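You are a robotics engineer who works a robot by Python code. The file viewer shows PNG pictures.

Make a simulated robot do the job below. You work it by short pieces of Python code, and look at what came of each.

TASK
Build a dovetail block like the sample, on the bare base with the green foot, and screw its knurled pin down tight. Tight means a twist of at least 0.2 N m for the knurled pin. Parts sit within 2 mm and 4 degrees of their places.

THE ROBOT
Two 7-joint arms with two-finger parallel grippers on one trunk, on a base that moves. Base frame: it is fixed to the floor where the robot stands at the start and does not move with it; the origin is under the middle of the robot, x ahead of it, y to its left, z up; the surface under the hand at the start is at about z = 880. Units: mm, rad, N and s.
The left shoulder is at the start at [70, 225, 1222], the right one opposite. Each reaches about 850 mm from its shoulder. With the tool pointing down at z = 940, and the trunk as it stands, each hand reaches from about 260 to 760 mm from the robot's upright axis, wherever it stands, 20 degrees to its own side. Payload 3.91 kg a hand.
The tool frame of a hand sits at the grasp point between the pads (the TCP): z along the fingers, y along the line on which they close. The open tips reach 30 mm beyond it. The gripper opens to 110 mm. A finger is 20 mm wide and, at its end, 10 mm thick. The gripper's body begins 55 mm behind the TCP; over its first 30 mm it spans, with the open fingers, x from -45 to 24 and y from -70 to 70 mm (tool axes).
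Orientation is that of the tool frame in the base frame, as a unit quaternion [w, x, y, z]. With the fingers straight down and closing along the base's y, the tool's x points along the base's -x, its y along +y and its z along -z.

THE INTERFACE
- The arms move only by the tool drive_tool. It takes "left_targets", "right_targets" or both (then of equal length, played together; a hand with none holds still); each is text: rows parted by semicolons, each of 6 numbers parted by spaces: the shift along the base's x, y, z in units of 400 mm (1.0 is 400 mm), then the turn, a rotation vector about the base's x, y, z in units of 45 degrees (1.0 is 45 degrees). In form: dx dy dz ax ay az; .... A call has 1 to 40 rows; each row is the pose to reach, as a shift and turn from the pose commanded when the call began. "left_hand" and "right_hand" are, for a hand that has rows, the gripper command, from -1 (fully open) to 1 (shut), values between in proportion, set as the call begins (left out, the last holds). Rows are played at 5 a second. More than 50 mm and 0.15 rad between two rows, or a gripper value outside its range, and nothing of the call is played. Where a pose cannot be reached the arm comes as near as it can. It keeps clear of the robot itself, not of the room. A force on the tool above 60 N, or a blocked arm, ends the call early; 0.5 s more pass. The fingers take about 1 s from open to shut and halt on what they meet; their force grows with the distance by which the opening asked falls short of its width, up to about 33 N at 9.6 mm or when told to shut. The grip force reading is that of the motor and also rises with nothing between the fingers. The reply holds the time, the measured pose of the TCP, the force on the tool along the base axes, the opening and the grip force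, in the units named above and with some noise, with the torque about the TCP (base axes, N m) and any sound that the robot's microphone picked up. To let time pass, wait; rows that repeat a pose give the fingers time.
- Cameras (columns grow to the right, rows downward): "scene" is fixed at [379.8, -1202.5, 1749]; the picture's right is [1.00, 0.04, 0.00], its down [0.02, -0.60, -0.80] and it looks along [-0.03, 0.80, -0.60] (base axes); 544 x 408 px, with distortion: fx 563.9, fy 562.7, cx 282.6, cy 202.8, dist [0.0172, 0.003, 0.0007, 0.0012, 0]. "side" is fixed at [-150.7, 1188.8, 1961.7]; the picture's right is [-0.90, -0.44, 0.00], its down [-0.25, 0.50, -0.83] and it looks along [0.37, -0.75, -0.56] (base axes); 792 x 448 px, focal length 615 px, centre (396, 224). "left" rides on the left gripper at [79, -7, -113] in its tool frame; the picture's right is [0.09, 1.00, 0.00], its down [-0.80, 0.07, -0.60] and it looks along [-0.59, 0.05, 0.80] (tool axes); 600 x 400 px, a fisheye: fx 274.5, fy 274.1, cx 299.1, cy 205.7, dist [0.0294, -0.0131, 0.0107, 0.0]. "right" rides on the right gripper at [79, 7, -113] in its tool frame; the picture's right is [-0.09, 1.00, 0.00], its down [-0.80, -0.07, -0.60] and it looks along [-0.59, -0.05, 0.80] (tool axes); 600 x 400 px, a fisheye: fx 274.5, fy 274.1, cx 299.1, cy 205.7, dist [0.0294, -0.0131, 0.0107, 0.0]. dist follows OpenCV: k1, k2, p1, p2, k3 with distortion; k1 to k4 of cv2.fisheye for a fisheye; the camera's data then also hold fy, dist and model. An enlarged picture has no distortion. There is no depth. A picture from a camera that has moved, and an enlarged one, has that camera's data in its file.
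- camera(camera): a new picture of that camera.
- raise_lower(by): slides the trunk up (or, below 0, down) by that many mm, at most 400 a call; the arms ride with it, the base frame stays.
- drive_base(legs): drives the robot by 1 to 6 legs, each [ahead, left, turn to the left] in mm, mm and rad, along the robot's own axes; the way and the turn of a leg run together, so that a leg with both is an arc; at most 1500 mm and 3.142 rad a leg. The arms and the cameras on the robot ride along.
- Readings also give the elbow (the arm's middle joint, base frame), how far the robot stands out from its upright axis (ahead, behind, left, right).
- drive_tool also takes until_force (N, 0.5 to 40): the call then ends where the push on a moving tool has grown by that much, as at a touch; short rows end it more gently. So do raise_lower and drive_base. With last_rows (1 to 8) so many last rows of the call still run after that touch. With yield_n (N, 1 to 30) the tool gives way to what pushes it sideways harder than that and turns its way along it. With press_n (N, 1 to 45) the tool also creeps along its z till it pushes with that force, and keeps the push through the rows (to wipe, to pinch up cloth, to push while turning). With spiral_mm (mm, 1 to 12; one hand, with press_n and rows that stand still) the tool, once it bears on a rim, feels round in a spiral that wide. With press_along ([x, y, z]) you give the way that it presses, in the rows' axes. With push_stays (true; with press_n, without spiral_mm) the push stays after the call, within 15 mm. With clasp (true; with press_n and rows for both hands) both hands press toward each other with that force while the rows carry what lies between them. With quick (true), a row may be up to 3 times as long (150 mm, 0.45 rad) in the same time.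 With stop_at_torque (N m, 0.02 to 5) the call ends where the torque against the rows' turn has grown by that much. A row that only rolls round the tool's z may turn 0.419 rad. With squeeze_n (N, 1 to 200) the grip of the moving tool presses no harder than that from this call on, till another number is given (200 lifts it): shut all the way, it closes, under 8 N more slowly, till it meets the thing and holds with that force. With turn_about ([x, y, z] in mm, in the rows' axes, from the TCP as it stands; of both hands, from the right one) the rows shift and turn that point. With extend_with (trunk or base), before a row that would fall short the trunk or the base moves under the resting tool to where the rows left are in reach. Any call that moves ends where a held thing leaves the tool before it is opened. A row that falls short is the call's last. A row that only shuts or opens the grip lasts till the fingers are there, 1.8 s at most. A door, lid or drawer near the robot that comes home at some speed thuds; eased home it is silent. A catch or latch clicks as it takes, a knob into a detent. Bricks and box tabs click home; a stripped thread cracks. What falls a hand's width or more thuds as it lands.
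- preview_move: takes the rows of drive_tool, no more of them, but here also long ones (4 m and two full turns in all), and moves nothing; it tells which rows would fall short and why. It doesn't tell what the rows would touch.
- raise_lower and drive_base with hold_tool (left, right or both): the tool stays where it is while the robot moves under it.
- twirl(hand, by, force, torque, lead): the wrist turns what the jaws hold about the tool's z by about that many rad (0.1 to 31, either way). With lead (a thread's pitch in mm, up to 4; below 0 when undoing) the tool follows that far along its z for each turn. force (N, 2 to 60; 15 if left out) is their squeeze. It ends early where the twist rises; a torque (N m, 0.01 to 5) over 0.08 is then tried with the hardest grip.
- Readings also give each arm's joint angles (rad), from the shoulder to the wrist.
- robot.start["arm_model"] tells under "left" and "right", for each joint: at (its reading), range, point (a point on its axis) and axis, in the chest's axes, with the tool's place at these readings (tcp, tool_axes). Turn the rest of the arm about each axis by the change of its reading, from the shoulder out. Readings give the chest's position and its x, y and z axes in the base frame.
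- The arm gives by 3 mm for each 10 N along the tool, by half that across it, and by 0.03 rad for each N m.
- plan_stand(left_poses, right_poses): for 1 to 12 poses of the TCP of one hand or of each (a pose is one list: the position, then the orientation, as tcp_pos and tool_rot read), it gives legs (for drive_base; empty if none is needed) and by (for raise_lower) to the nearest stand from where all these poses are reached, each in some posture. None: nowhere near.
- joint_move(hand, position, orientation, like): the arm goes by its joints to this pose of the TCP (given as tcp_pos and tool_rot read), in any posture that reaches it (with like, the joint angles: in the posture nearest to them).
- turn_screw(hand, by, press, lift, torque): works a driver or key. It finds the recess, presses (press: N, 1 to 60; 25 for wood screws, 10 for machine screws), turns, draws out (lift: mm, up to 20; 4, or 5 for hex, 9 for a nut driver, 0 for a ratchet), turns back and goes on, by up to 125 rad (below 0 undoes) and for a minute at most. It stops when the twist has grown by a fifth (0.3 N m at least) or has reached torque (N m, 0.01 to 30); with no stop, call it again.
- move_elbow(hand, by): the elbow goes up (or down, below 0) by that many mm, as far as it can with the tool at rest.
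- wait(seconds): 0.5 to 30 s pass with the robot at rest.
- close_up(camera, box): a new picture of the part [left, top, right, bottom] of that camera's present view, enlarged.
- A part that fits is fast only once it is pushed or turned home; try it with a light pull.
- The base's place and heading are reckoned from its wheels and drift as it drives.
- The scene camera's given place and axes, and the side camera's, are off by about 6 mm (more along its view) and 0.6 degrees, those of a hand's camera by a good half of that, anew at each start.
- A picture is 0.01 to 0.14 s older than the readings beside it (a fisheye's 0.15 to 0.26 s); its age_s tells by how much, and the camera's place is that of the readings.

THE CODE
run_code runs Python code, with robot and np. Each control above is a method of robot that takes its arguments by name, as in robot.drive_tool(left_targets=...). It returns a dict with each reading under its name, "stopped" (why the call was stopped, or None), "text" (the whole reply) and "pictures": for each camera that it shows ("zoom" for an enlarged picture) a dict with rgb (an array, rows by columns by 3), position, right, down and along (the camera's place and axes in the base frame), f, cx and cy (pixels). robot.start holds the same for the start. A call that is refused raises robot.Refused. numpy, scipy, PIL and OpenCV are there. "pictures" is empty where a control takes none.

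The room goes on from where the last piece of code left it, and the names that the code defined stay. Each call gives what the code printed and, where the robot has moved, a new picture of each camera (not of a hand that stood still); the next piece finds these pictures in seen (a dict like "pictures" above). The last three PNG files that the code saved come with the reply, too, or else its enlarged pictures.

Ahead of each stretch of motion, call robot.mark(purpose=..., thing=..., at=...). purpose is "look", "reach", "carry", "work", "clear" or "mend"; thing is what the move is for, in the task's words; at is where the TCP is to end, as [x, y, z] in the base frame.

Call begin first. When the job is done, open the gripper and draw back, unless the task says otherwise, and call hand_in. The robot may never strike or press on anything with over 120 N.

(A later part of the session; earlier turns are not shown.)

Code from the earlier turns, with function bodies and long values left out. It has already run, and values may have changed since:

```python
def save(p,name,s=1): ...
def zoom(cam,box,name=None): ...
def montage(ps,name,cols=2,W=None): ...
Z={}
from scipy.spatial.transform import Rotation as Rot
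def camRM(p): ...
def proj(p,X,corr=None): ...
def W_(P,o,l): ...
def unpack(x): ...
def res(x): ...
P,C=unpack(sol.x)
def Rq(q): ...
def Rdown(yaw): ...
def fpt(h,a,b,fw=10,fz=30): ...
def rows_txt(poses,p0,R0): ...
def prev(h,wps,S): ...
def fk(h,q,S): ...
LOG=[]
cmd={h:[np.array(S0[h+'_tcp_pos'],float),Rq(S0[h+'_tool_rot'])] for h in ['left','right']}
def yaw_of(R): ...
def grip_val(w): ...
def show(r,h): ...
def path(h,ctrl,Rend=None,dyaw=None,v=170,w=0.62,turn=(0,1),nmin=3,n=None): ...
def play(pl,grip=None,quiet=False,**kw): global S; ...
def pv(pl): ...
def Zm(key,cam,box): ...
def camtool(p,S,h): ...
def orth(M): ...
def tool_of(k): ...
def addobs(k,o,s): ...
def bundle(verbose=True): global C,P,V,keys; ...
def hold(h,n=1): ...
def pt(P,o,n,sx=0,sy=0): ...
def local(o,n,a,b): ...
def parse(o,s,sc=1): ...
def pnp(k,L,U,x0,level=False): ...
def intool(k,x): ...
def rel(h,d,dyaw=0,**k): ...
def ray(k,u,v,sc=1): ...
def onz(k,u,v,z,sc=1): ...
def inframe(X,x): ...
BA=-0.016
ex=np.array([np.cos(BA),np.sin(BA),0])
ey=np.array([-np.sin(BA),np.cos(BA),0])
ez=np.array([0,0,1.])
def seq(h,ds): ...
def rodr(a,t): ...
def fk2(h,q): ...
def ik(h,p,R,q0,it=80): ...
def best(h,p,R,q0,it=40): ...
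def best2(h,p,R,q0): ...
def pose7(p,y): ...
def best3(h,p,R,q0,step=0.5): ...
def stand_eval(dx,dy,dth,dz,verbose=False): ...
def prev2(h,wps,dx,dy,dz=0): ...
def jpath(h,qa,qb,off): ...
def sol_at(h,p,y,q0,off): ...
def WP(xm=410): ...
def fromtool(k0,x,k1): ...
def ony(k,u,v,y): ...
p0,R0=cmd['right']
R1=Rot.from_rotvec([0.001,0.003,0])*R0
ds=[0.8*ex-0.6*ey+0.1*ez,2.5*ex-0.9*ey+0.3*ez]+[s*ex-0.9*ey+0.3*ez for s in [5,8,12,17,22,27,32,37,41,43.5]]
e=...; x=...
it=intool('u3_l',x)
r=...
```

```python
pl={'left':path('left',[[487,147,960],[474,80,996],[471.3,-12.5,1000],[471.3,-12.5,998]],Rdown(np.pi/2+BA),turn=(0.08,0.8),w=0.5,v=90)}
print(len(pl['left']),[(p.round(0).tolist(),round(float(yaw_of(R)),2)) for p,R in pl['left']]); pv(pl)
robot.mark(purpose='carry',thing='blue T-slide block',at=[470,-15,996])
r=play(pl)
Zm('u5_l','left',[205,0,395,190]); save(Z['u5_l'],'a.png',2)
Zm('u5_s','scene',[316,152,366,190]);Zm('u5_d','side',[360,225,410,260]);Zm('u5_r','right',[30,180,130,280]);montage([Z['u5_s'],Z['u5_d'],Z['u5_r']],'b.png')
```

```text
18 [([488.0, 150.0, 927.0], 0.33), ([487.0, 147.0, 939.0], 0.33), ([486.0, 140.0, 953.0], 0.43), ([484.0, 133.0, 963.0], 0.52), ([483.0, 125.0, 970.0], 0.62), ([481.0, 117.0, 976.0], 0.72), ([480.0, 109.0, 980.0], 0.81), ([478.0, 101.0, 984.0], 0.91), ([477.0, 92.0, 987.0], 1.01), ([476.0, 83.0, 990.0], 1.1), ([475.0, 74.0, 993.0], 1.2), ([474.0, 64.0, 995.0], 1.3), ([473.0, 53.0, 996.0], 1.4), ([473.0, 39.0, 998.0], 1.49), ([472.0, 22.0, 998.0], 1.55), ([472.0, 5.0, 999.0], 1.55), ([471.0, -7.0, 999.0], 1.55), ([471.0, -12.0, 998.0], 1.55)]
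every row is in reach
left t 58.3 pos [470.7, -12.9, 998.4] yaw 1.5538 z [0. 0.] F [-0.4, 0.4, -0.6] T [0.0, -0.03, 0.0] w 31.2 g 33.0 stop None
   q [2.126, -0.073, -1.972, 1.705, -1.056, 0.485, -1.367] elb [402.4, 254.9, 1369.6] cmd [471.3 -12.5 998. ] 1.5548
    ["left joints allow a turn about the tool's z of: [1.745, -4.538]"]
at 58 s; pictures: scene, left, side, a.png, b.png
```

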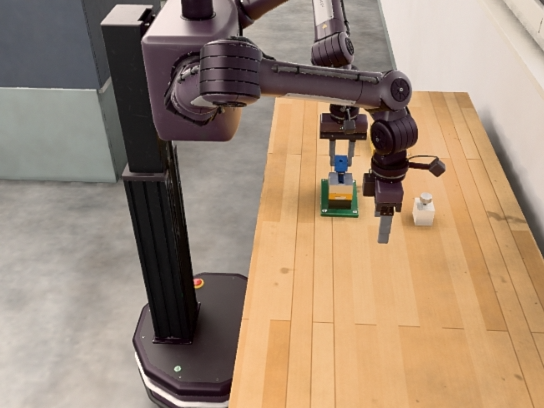

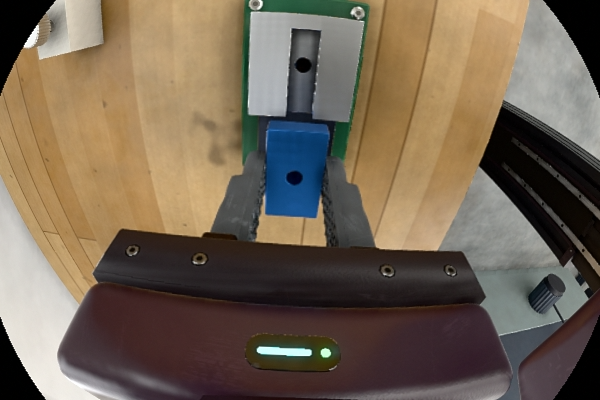

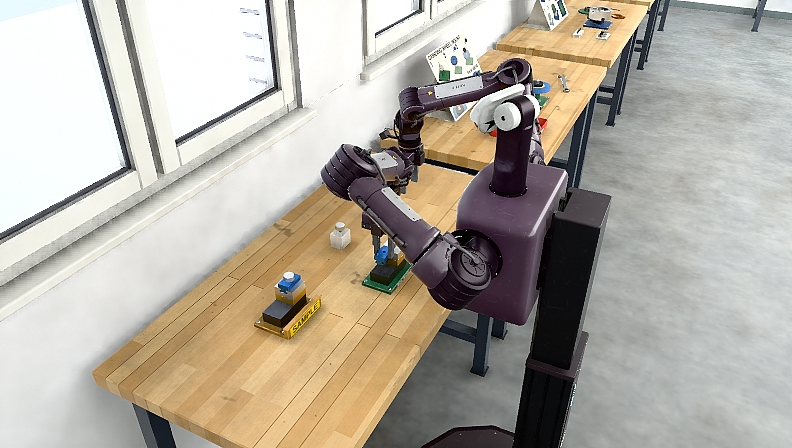

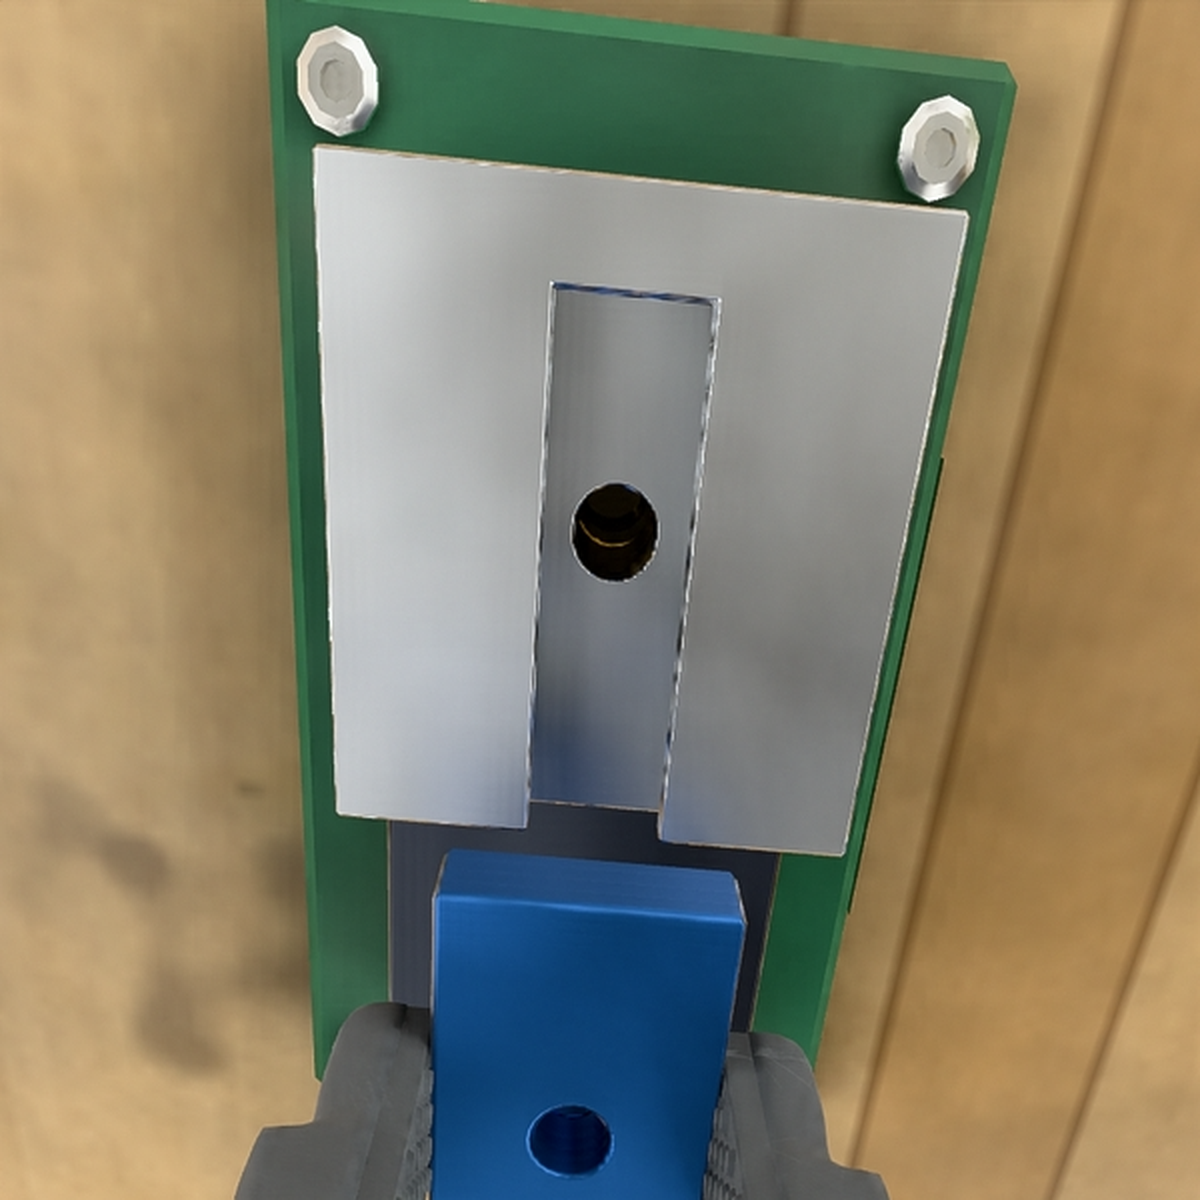

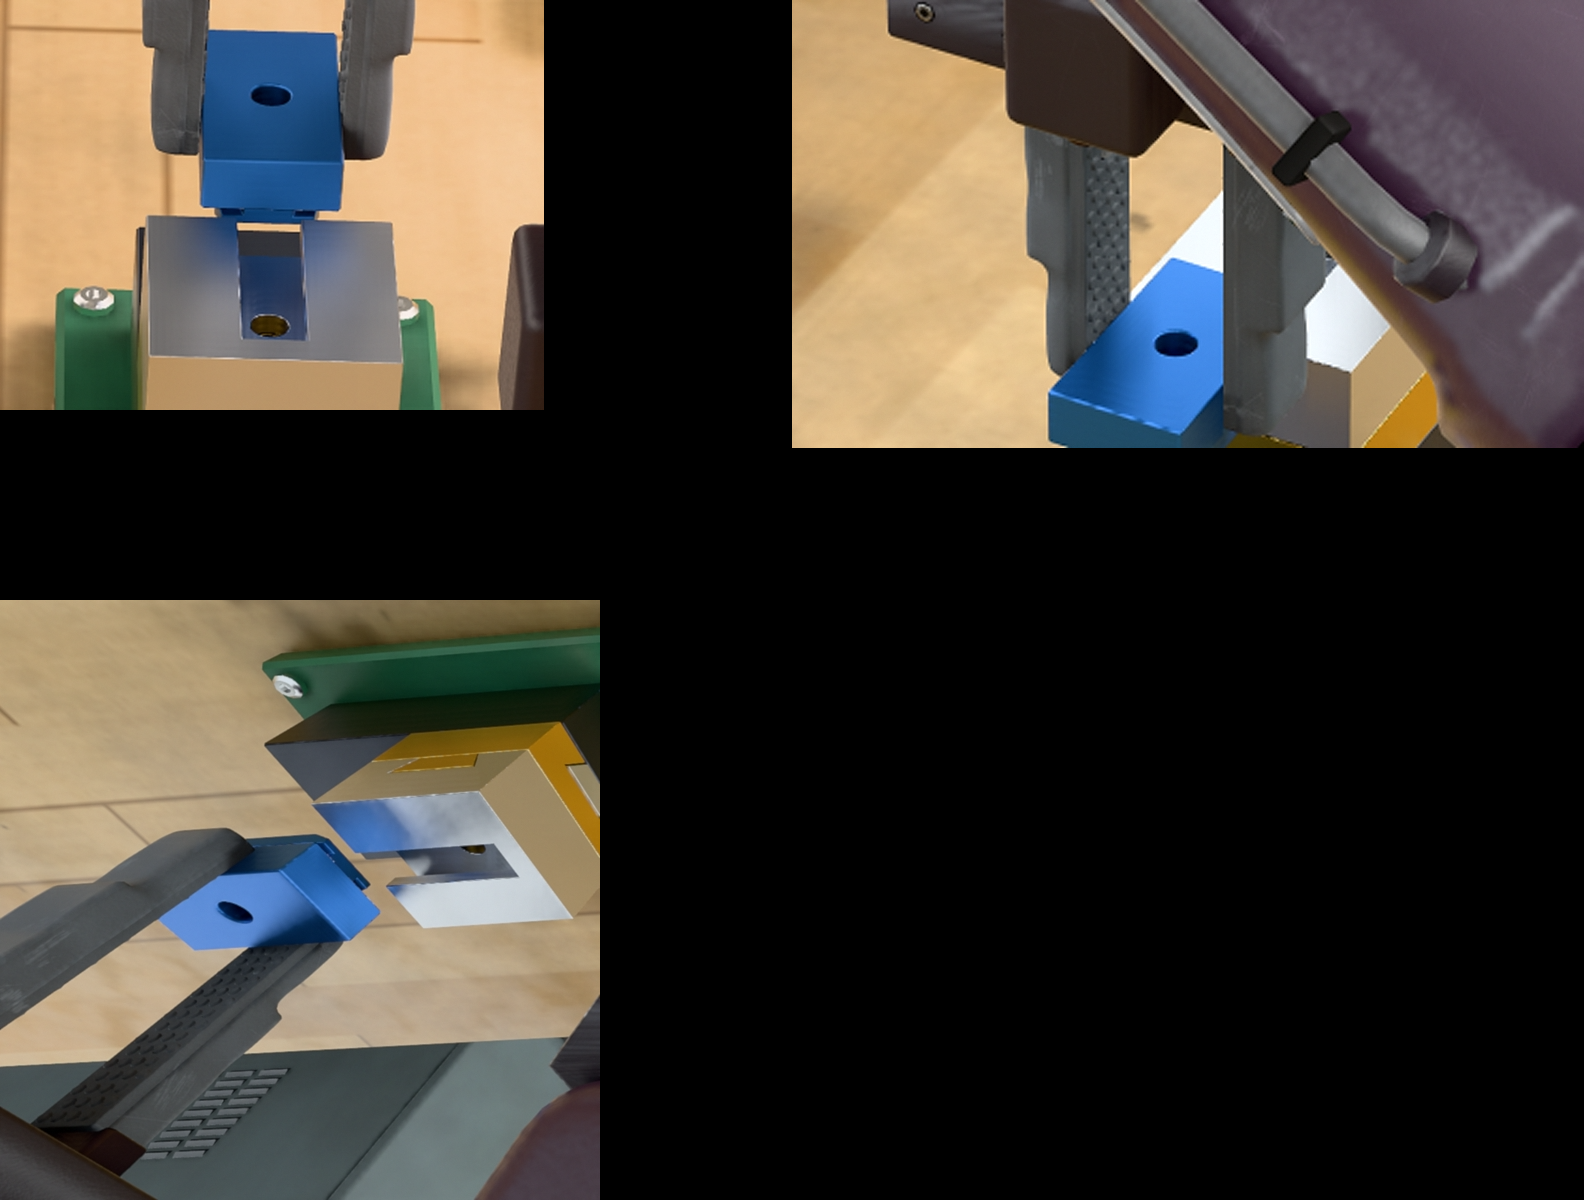

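```python
ss="t-+ 314 143;t++ 970 210;t+- 846 857;t-- 336 815;sl-- 527 829;sl+- 661 841;h00 615 532"
for lv in (False,True):
    xs,e=pnp('u5_l',*parse('s',ss,2),[469,-68,939,3.12],lv); print(xs,e)
x4,e=pnp('u4_l',*parse('u',"t-- 267 224;t-+ 684 263;t++ 594 821;t+- 259 797;b-- 285 163;b-+ 663 196;h00 447.5 557",1.5),[487,150,880,.33],True); print(intool('u4_l',x4),e)
xu=fromtool('u4_l',x4,'u5_l')
xu2,e=pnp('u5_l',*parse('u',"t-- 435 894;t-+ 747 920;b-- 449 849;b-+ 733 872;h00 570.5 1141",2),[470,-12,956,1.55],True); print(xu,xu2,e)
A=np.r_[xs[:3]+[0,0,P['hs']-P['bt']],xs[3]-np.pi]
print(inframe(xu[:3],A),inframe(xu2[:3],A),xu[3]-A[3]-np.pi/2,xu2[3]-A[3]-np.pi/2)
print(ony('u5_s',200,207,-39.3),ony('u5_s',340,211,-39.8),ony('u5_s',148,215,-39.8),ony('u5_s',392,222,-40.7))
```

```text
[468.762 -69.955 940.148   3.13    0.012  -0.002] 0.34589489675146073
[468.731 -70.197 940.264   3.13 ] 0.42371791448063845
[  0.213   0.04  -42.234  -0.001] 1.3867782333550869
[469.639 -12.905 956.268   1.552   0.003  -0.006] [469.449 -12.918 955.991   1.555] 0.5788935226603555
[ 0.245 57.299  2.23 ] [ 0.055 57.284  1.952] -0.006964202906246664 -0.003956442175434782
[453.441 -39.3   966.682] [485.132 -39.8   966.651] [441.732 -39.8   964.561] [496.99  -40.7   964.523]
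at 58 s; pictures: none, as the robot has not moved
```

```python
p0,R0=cmd['left']; R1=Rot.from_euler('z',0.004)*R0
r=play({'left':[(p0+d,R1) for d in [-3*ey,-6*ey-0.6*ez,-7*ey-1.8*ez,-7*ey-2.7*ez]]})
Zm('u6_l','left',[235,60,365,190]); save(Z['u6_l'],'a.png',1.5)
Zm('u6_s','scene',[316,152,366,190]);Zm('u6_r','right',[45,190,115,260]);montage([Z['u6_s'],Z['u6_r']],'b.png')
```

```text
left t 59.5 pos [472.2, -20.6, 995.9] yaw 1.5595 z [ 0.001 -0.001] F [0.7, -0.2, -1.2] T [-0.03, 0.0, -0.02] w 31.2 g 33.0 stop None
   q [2.117, -0.094, -1.97, 1.682, -1.058, 0.489, -1.358] elb [403.6, 251.0, 1370.0] cmd [471.19 -19.5  995.3 ] 1.5588
    ["left joints allow a turn about the tool's z of: [1.745, -4.538]"]
at 59 s; pictures: scene, left, side, a.png, b.png
```

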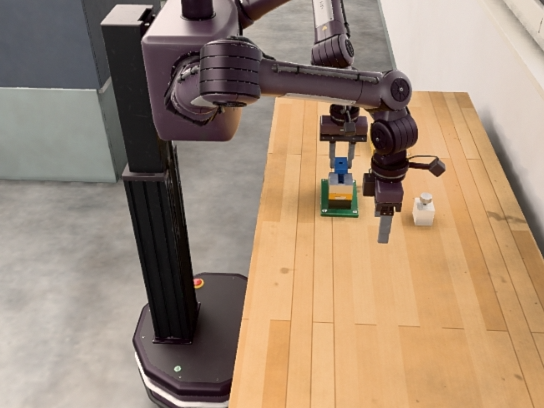

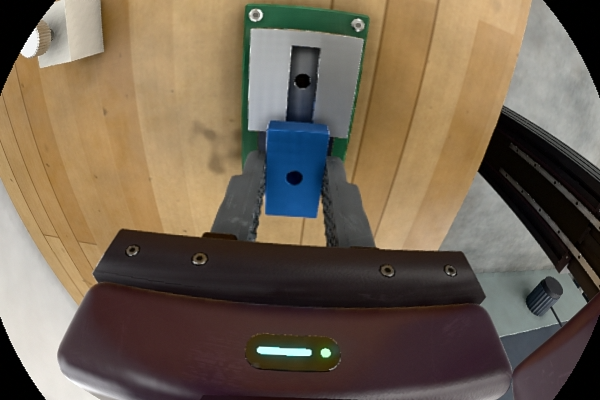

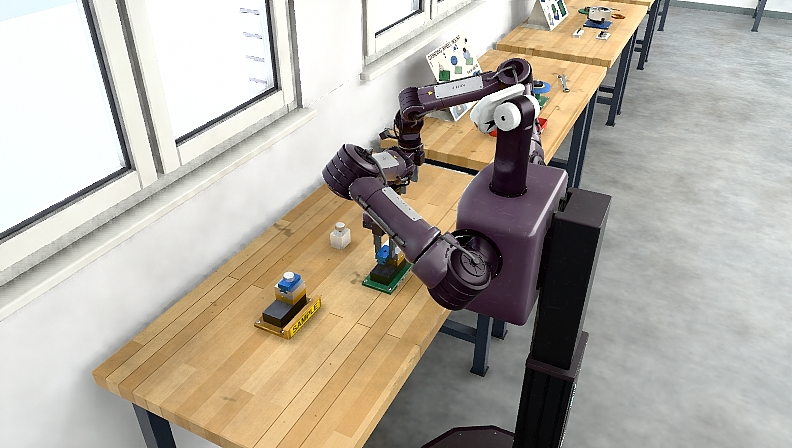

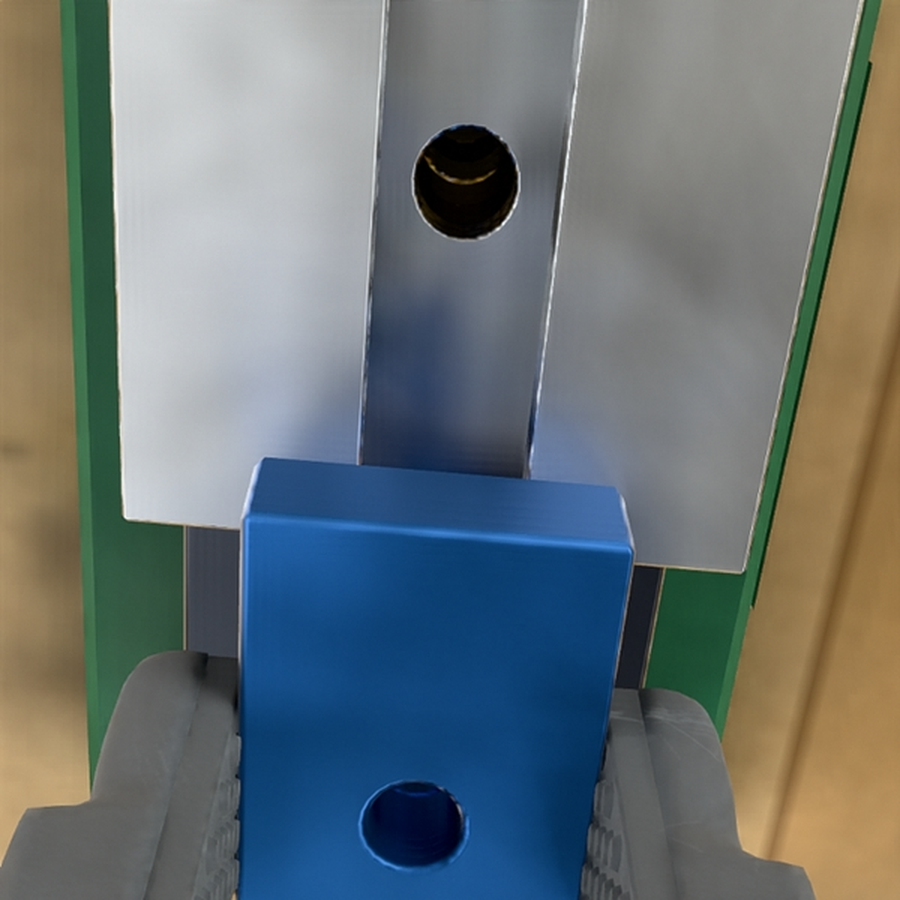

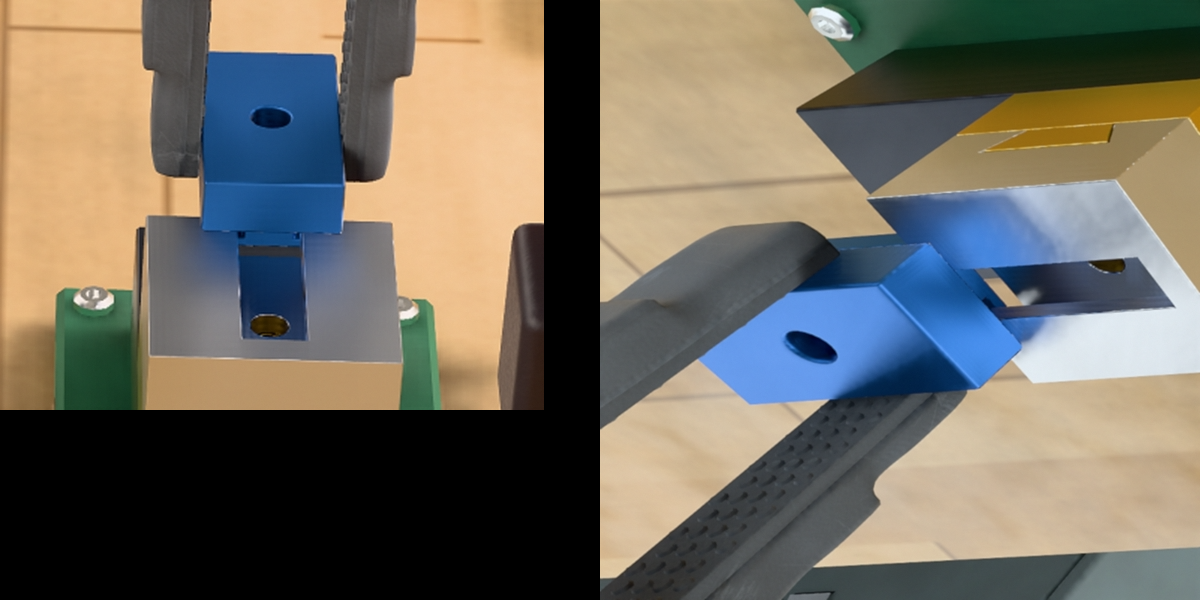

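```python
robot.mark(purpose='work',thing='slide the blue block into the T-slot',at=[470,-69.5,995.5])
o=-0.3*ex-0.8*ez
ds=[o-0.3*ey,o-1.5*ey]+[o-s*ey for s in [3.5,6,9,13,18,23,28,33,38,41.5,43.5]]
r=play({'left':seq('left',ds)},until_force=9)
if r['stopped'] is None:
    r=play({'left':seq('left',[-s*ey for s in [2,4,5.5,7,8,9,9.8]])},until_force=24)
Zm('u7_l','left',[215,70,385,240]); save(Z['u7_l'],'a.png',1.5)
Zm('u7_s','scene',[316,158,370,200]);Zm('u7_r','right',[55,175,145,265]);montage([Z['u7_s'],Z['u7_r']],'b.png')
```

```text
left t 62.4 pos [469.0, -64.3, 996.4] yaw 1.5595 z [ 0.001 -0.001] F [1.1, 1.1, 3.1] T [-0.03, 0.04, -0.01] w 31.2 g 33.2 stop None
   q [2.103, -0.232, -1.957, 1.531, -1.07, 0.532, -1.354] elb [398.8, 210.6, 1359.3] cmd [470.19 -62.99 994.5 ] 1.5588
    ["left joints allow a turn about the tool's z of: [0.873, -4.538]"]
left t 64.0 pos [468.5, -68.5, 996.4] yaw 1.5623 z [-0.004  0.007] F [-1.3, 9.9, 7.3] T [0.17, 0.05, -0.09] w 31.2 g 32.9 stop None
   q [2.101, -0.264, -1.96, 1.492, -1.077, 0.552, -1.361] elb [396.7, 201.8, 1358.8] cmd [470.04 -72.79 994.5 ] 1.5588
    ["left joints allow a turn about the tool's z of: [0.349, -4.538]"]
at 64 s; pictures: scene, left, side, a.png, b.png
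```

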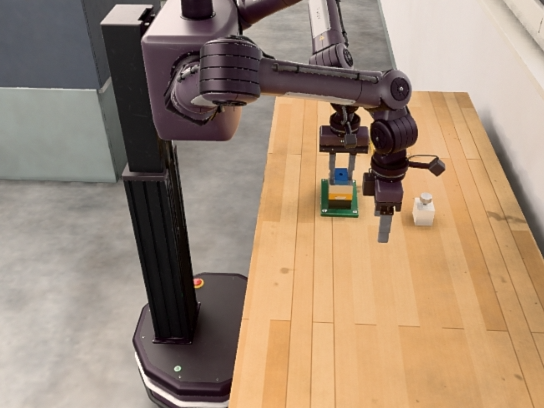

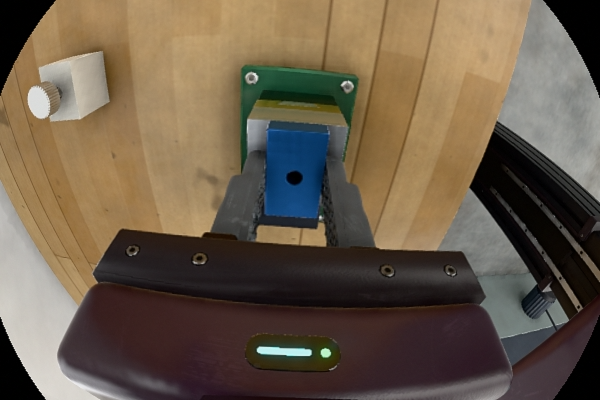

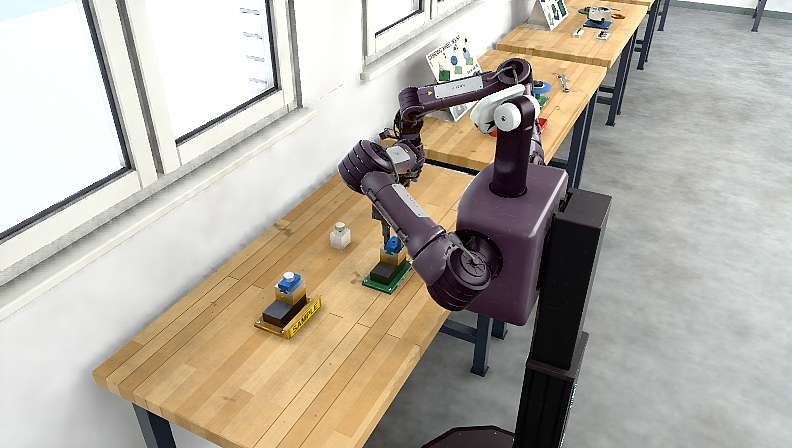

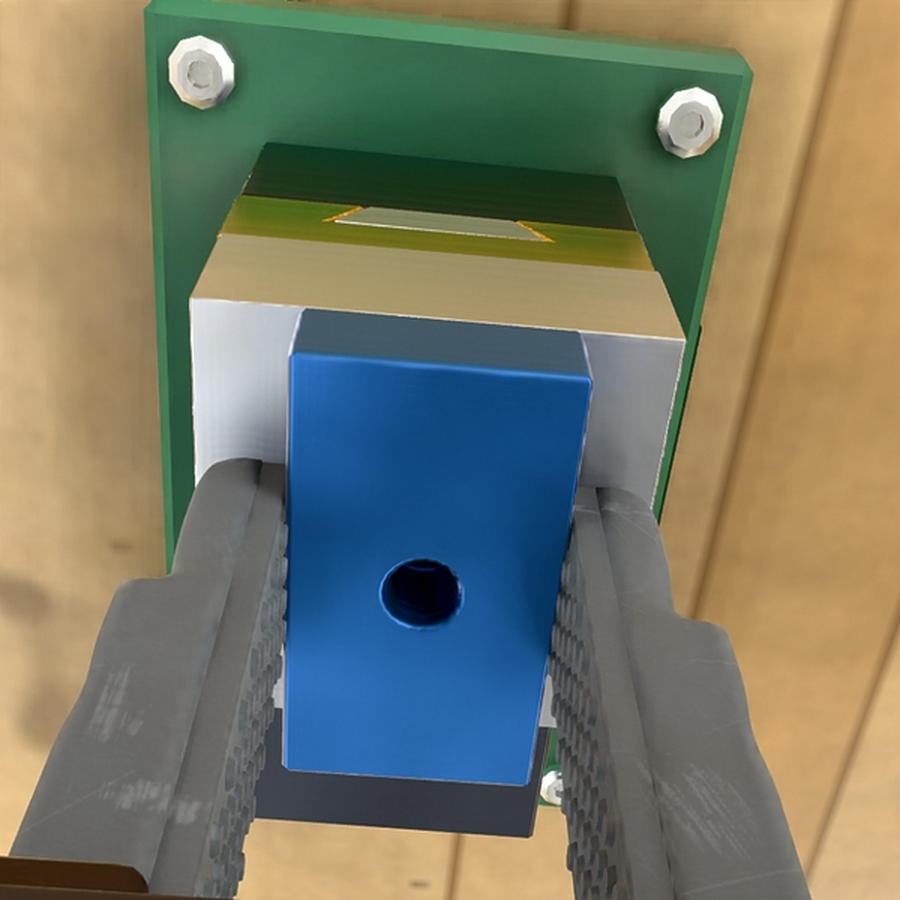

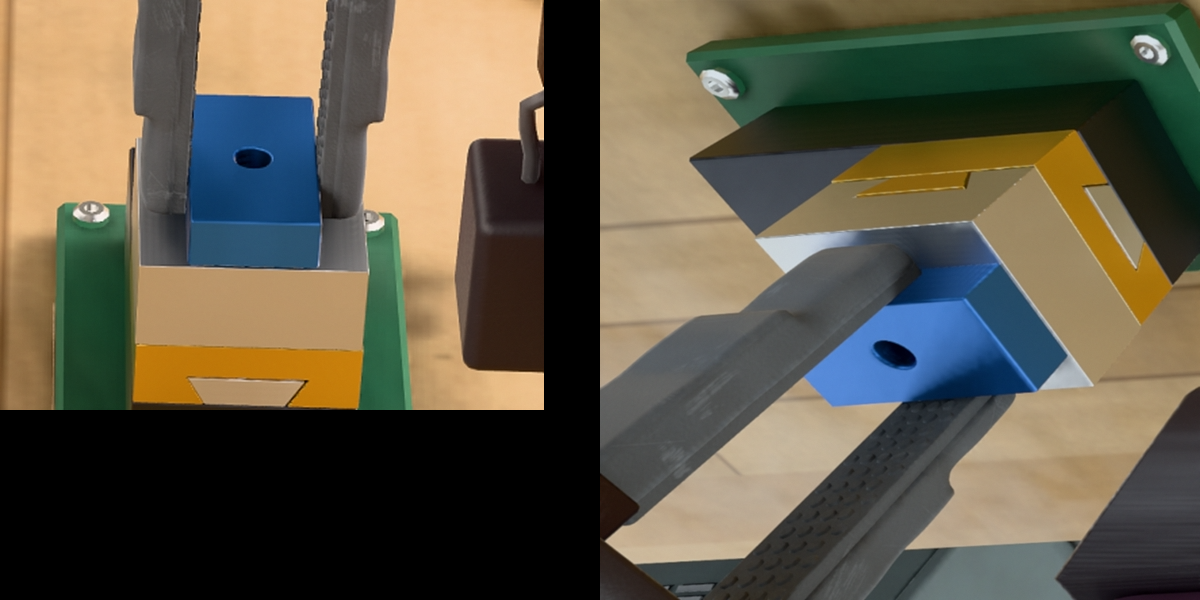

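```python
robot.mark(purpose='clear',thing='blue T-slide block',at=[450,120,1050])
r=play({'left':seq('left',[1.5*ey+.6*ez,2.5*ey+1.2*ez,3*ey+1.6*ez])},{'left':grip_val(50)})
if r['left_width']>44:
    r=play({'left':path('left',[[470,-69,1052],[450,120,1050]],Rdown(0.45),turn=(0.2,1))})
Zm('a8_l','left',[20,20,180,180]);Zm('a8_r','right',[45,140,175,270]);Zm('a8_s','scene',[312,162,372,210]);Zm('a8_d','side',[360,228,430,292]);montage([Z['a8_l'],Z['a8_r'],Z['a8_s'],Z['a8_d']],'a.png')
Zm('p8_r','right',[40,0,130,75]); save(Z['p8_r'],'b.png',1.5)
WPn=[(667,-112,1020,3.125),(667,-112,966,3.125),(667,-112,1040,3.125),(600,-100,1075,3.125),(469,-68,1075,3.125),(469,-68,1005,3.125),(469,-68,1005,4.4),(469,-68,1005,3.1),(469,-68,1005,1.6),(469,-68,1005,.3)]
for dx,dy in [(30,30),(40,45),(50,60),(70,50),(70,70),(50,80),(90,50),(60,100)]: print(dx,dy,prev2('right',WPn,dx,dy)[:170])
```

```text
left t 65.0 pos [468.5, -68.7, 996.6] yaw 1.5623 z [-0.001 -0.001] F [0.5, 0.1, -0.3] T [-0.04, -0.01, -0.02] w 50.2 g 0.1 stop None
   q [2.101, -0.25, -1.955, 1.508, -1.072, 0.541, -1.356] elb [397.4, 204.8, 1360.6] cmd [470.08 -69.79 996.1 ] 1.5588
    ["left joints allow a turn about the tool's z of: [0.524, -4.538]"]
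left t 68.0 pos [447.4, 120.4, 1051.4] yaw 0.4497 z [ 0.001 -0.004] F [-0.1, -0.1, -0.6] T [-0.01, 0.01, -0.01] w 50.2 g 0.1 stop None
   q [2.449, 0.321, -2.126, 2.133, -0.927, 0.572, -2.494] elb [338.8, 374.1, 1437.3] cmd [ 450.  120. 1050.] 0.4500
    ["left joints allow a turn about the tool's z of: [0.524, -5.585]"]
30 30 right hand would fall short: row 1, 2, 3 (row 1: joint 1, 2 at its end (1 is at the shoulder); short by 6.0 mm and 0.0 rad; another posture of the arm reaches the last po
40 45 every row is in reach
50 60 every row is in reach
70 50 every row is in reach
70 70 every row is in reach
50 80 every row is in reach
90 50 right hand would fall short: row 6 (row 6: joint 4, 5 at its end (1 is at the shoulder); short by 13.0 mm and 0.0 rad; another posture of the arm reaches the last pose; w
60 100 every row is in reach
at 68 s; pictures: scene, left, side, a.png, b.png
```

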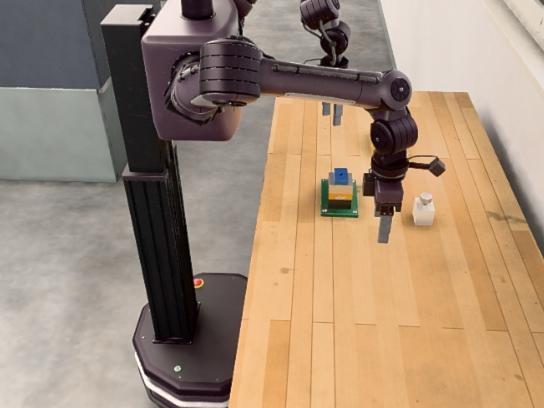

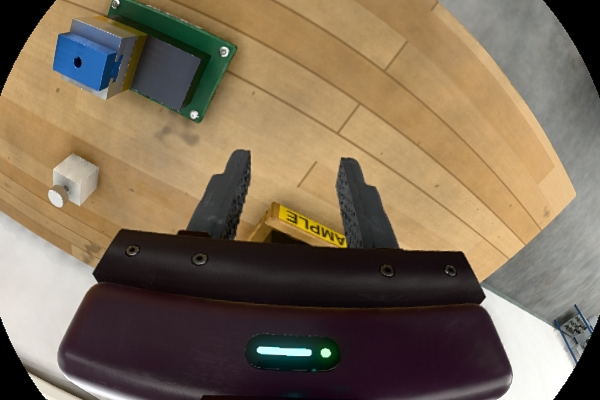

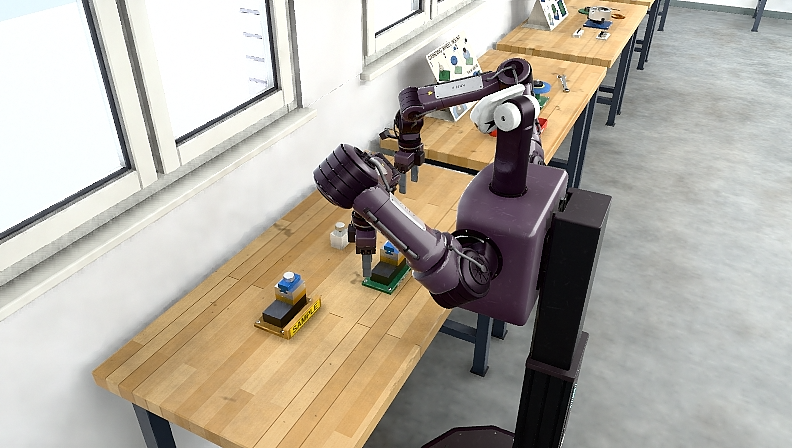

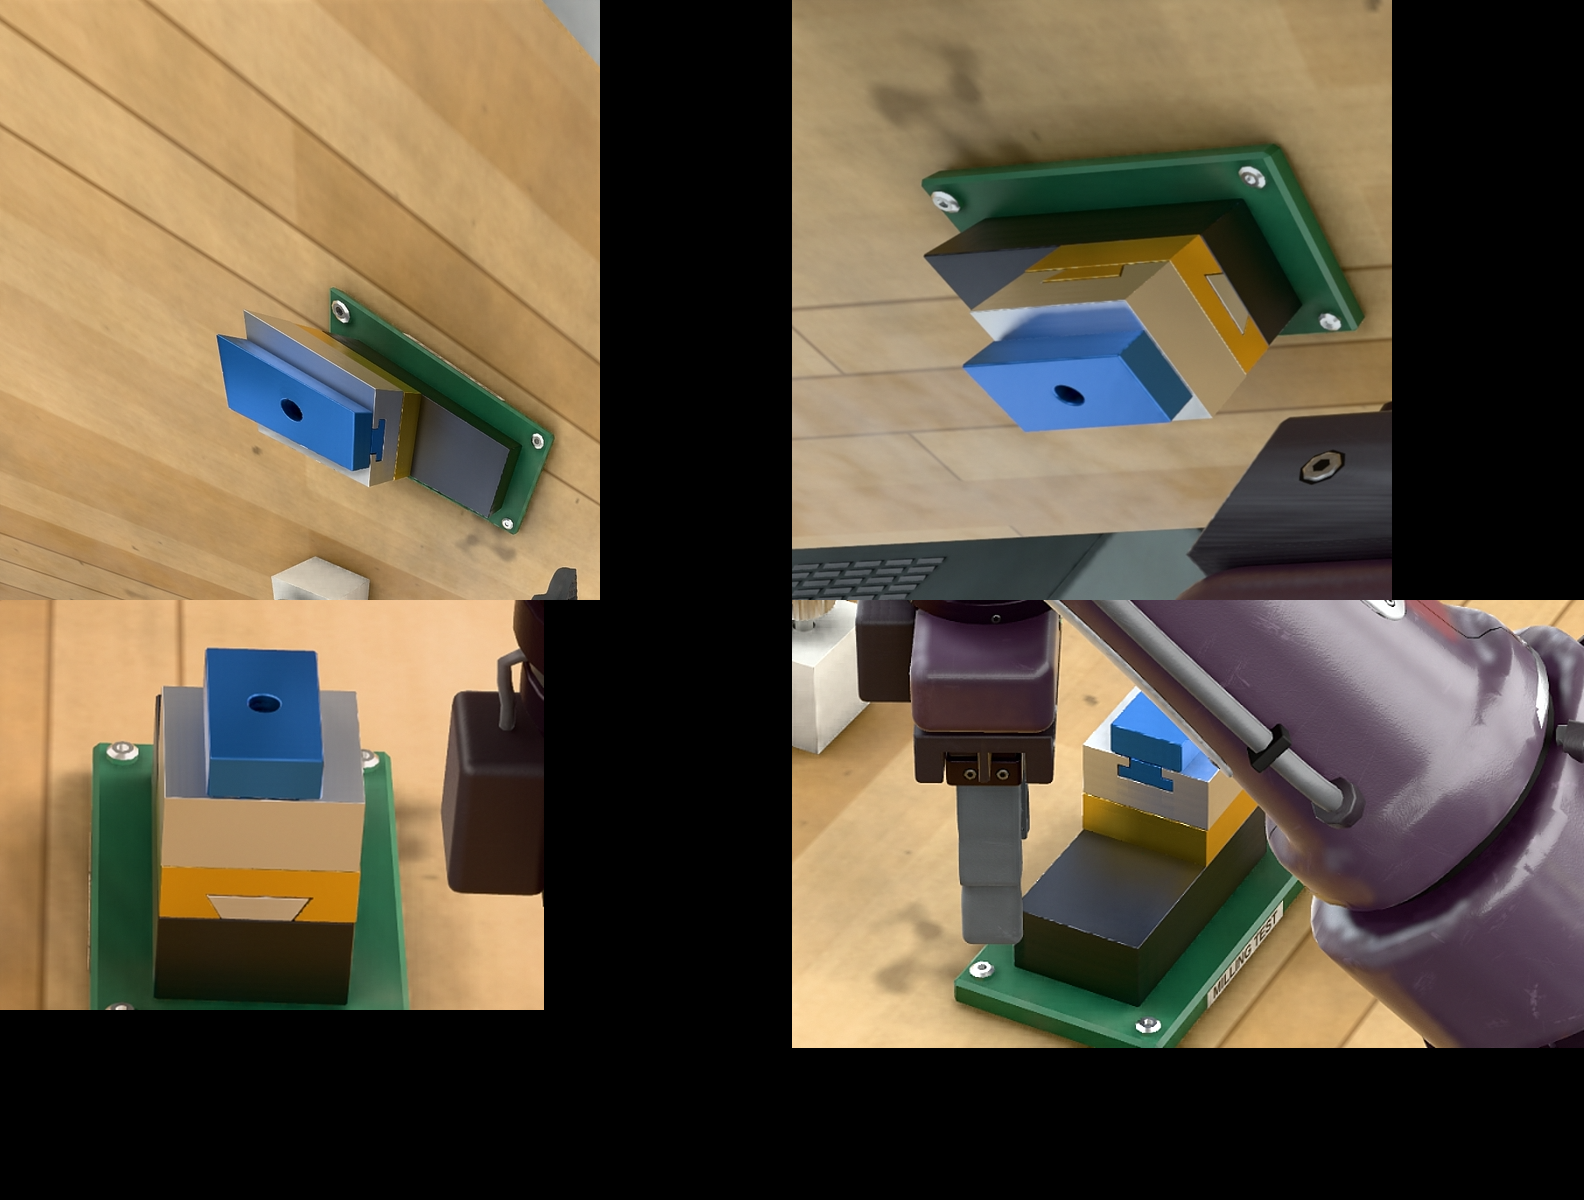

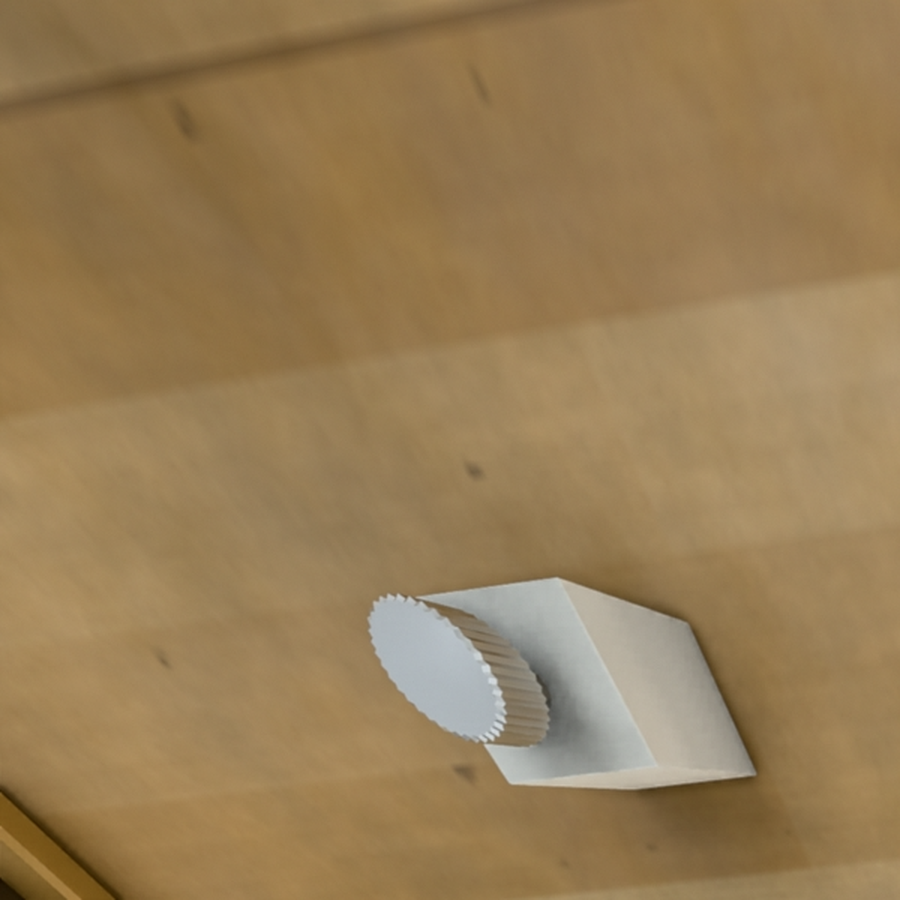

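```python
Zm('w_d','side',[0,0,792,448]); Zm('w_s','scene',[0,0,544,408]); print(Z['w_d']['rgb'].shape,Z['w_d']['f'],Z['w_d']['cx'],Z['w_s']['f'],Z['w_s']['cx'],Z['w_s']['cy'])
print('far leg foot',onz('w_d',480,370,0))
print('corners',onz('w_d',93,372,880),onz('w_d',367,150,880),onz('w_s',277,88,880),onz('w_s',468,92,880),onz('w_s',229,405,880))
print('base top',[onz('w_s',u,v,280).round(0) for u,v in [(133,342),(148,316),(197,272),(236,275),(175,383),(140,371),(220,383)]])
a=zoom('side',[250,280,600,448]); b=zoom('scene',[110,250,300,408]); montage([a,b],'a.png')
```

```text
(448, 792, 3) 615.4 396.0 566.2 282.9 203.7
far leg foot [ 332.058 -635.331    0.   ]
corners [921.927 589.173 880.   ] [ 897.72  -707.427  880.   ] [279.106 602.439 880.   ] [927.625 591.693 880.   ] [ 259.035 -631.227  880.   ]
base top [array([-163.,  -22.,  280.]), array([-140.,   89.,  280.]), array([ -8., 307., 280.]), array([137., 297., 280.]), array([   3., -171.,  280.]), array([-113., -132.,  280.]), array([ 139., -166.,  280.])]
at 68 s; pictures: a.png
```

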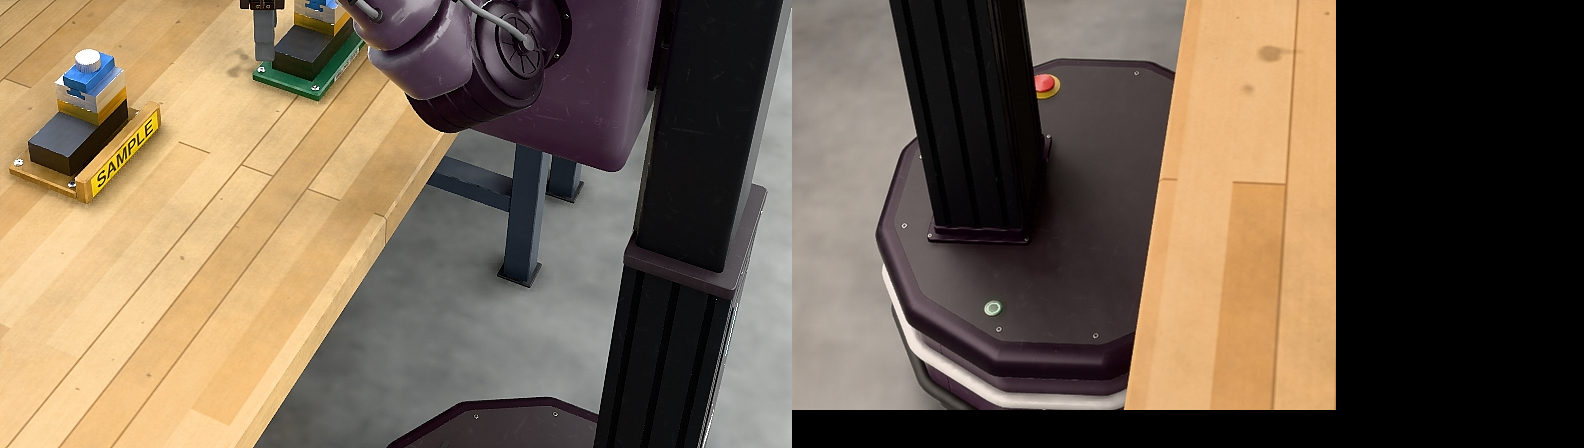

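```python
robot.mark(purpose='reach',thing='knurled pin',at=[667,-112,969])
r=robot.drive_base(legs=[[55,70,0]]); S=r; LOG.append(r); print(r['text'])
for h in ['left','right']: cmd[h]=[np.array(r[h+'_tcp_pos'],float),Rq(r[h+'_tool_rot'])]
t1=prev2('right',[(a,b,c,y if yaw_of(cmd['right'][1])>0 else y-2*np.pi) for a,b,c,y in WPn],0,0); print(t1)
if r['stopped'] is None and t1.startswith('every'):
    r=play({'right':path('right',[[667.3,-112,1040],[667.3,-112,995]],Rdown(np.pi+BA),v=150)},{'right':grip_val(46)})
    Zm('p9_r','right',[235,95,375,235]); save(Z['p9_r'],'a.png',1.5)
    Zm('p9_s','scene',[395,175,460,230]);Zm('p9_d','side',[310,200,370,255]);montage([Z['p9_s'],Z['p9_d']],'b.png')
```

```text
time_s: 69.7
left_tcp_pos: [504.9, 187.3, 1052.0]
left_tool_rot: [0.0, -0.223, 0.975, 0.0]
left_contact_force: [-0.3, -0.1, -0.1]
left_torque: [0.0, 0.02, 0.0]
left_width: 50.2
left_grasp_force: 0.1
left_joint angles: [2.447, 0.316, -2.122, 2.129, -0.929, 0.578, -2.491]
left_elbow: [397.3, 440.7, 1436.6]
right_tcp_pos: [593.8, -242.7, 1039.8]
right_tool_rot: [0.0, 1.0, -0.006, -0.001]
right_contact_force: [-0.2, 0.0, 0.4]
right_torque: [0.0, 0.0, 0.0]
right_width: 71.9
right_grasp_force: 0.1
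right_joint angles: [-0.518, 2.231, 0.401, 1.803, -1.218, 0.492, -0.932]
right_elbow: [314.8, -312.7, 1379.5]
trunk travel left (down, up): [-716.0, 224.0]
robot x, y, heading: [138.3, 142.1, 0.001]
stands out: [564.0, 265.0, 372.0, 538.0]
chest position: [139.0, 138.7, 1219.8]
chest axes: [[1.0, 0.0003, -0.0043], [-0.0003, 1.0, 0.0004], [0.0043, -0.0004, 1.0]]
every row is in reach
right t 71.7 pos [665.7, -112.5, 995.5] yaw 3.1296 z [-0.004  0.002] F [0.0, -0.1, -0.3] T [-0.02, -0.03, -0.02] w 46.2 g 0.0 stop None
   q [-0.93, 2.548, 0.714, 1.625, -1.086, 0.494, -0.632] elb [419.8, -240.5, 1360.6] cmd [ 667.3 -112.   995. ] 3.1256
    ["right joints allow a turn about the tool's z of: [3.665, -2.269]"]
at 72 s; pictures: scene, right, left, side, a.png, b.png
```

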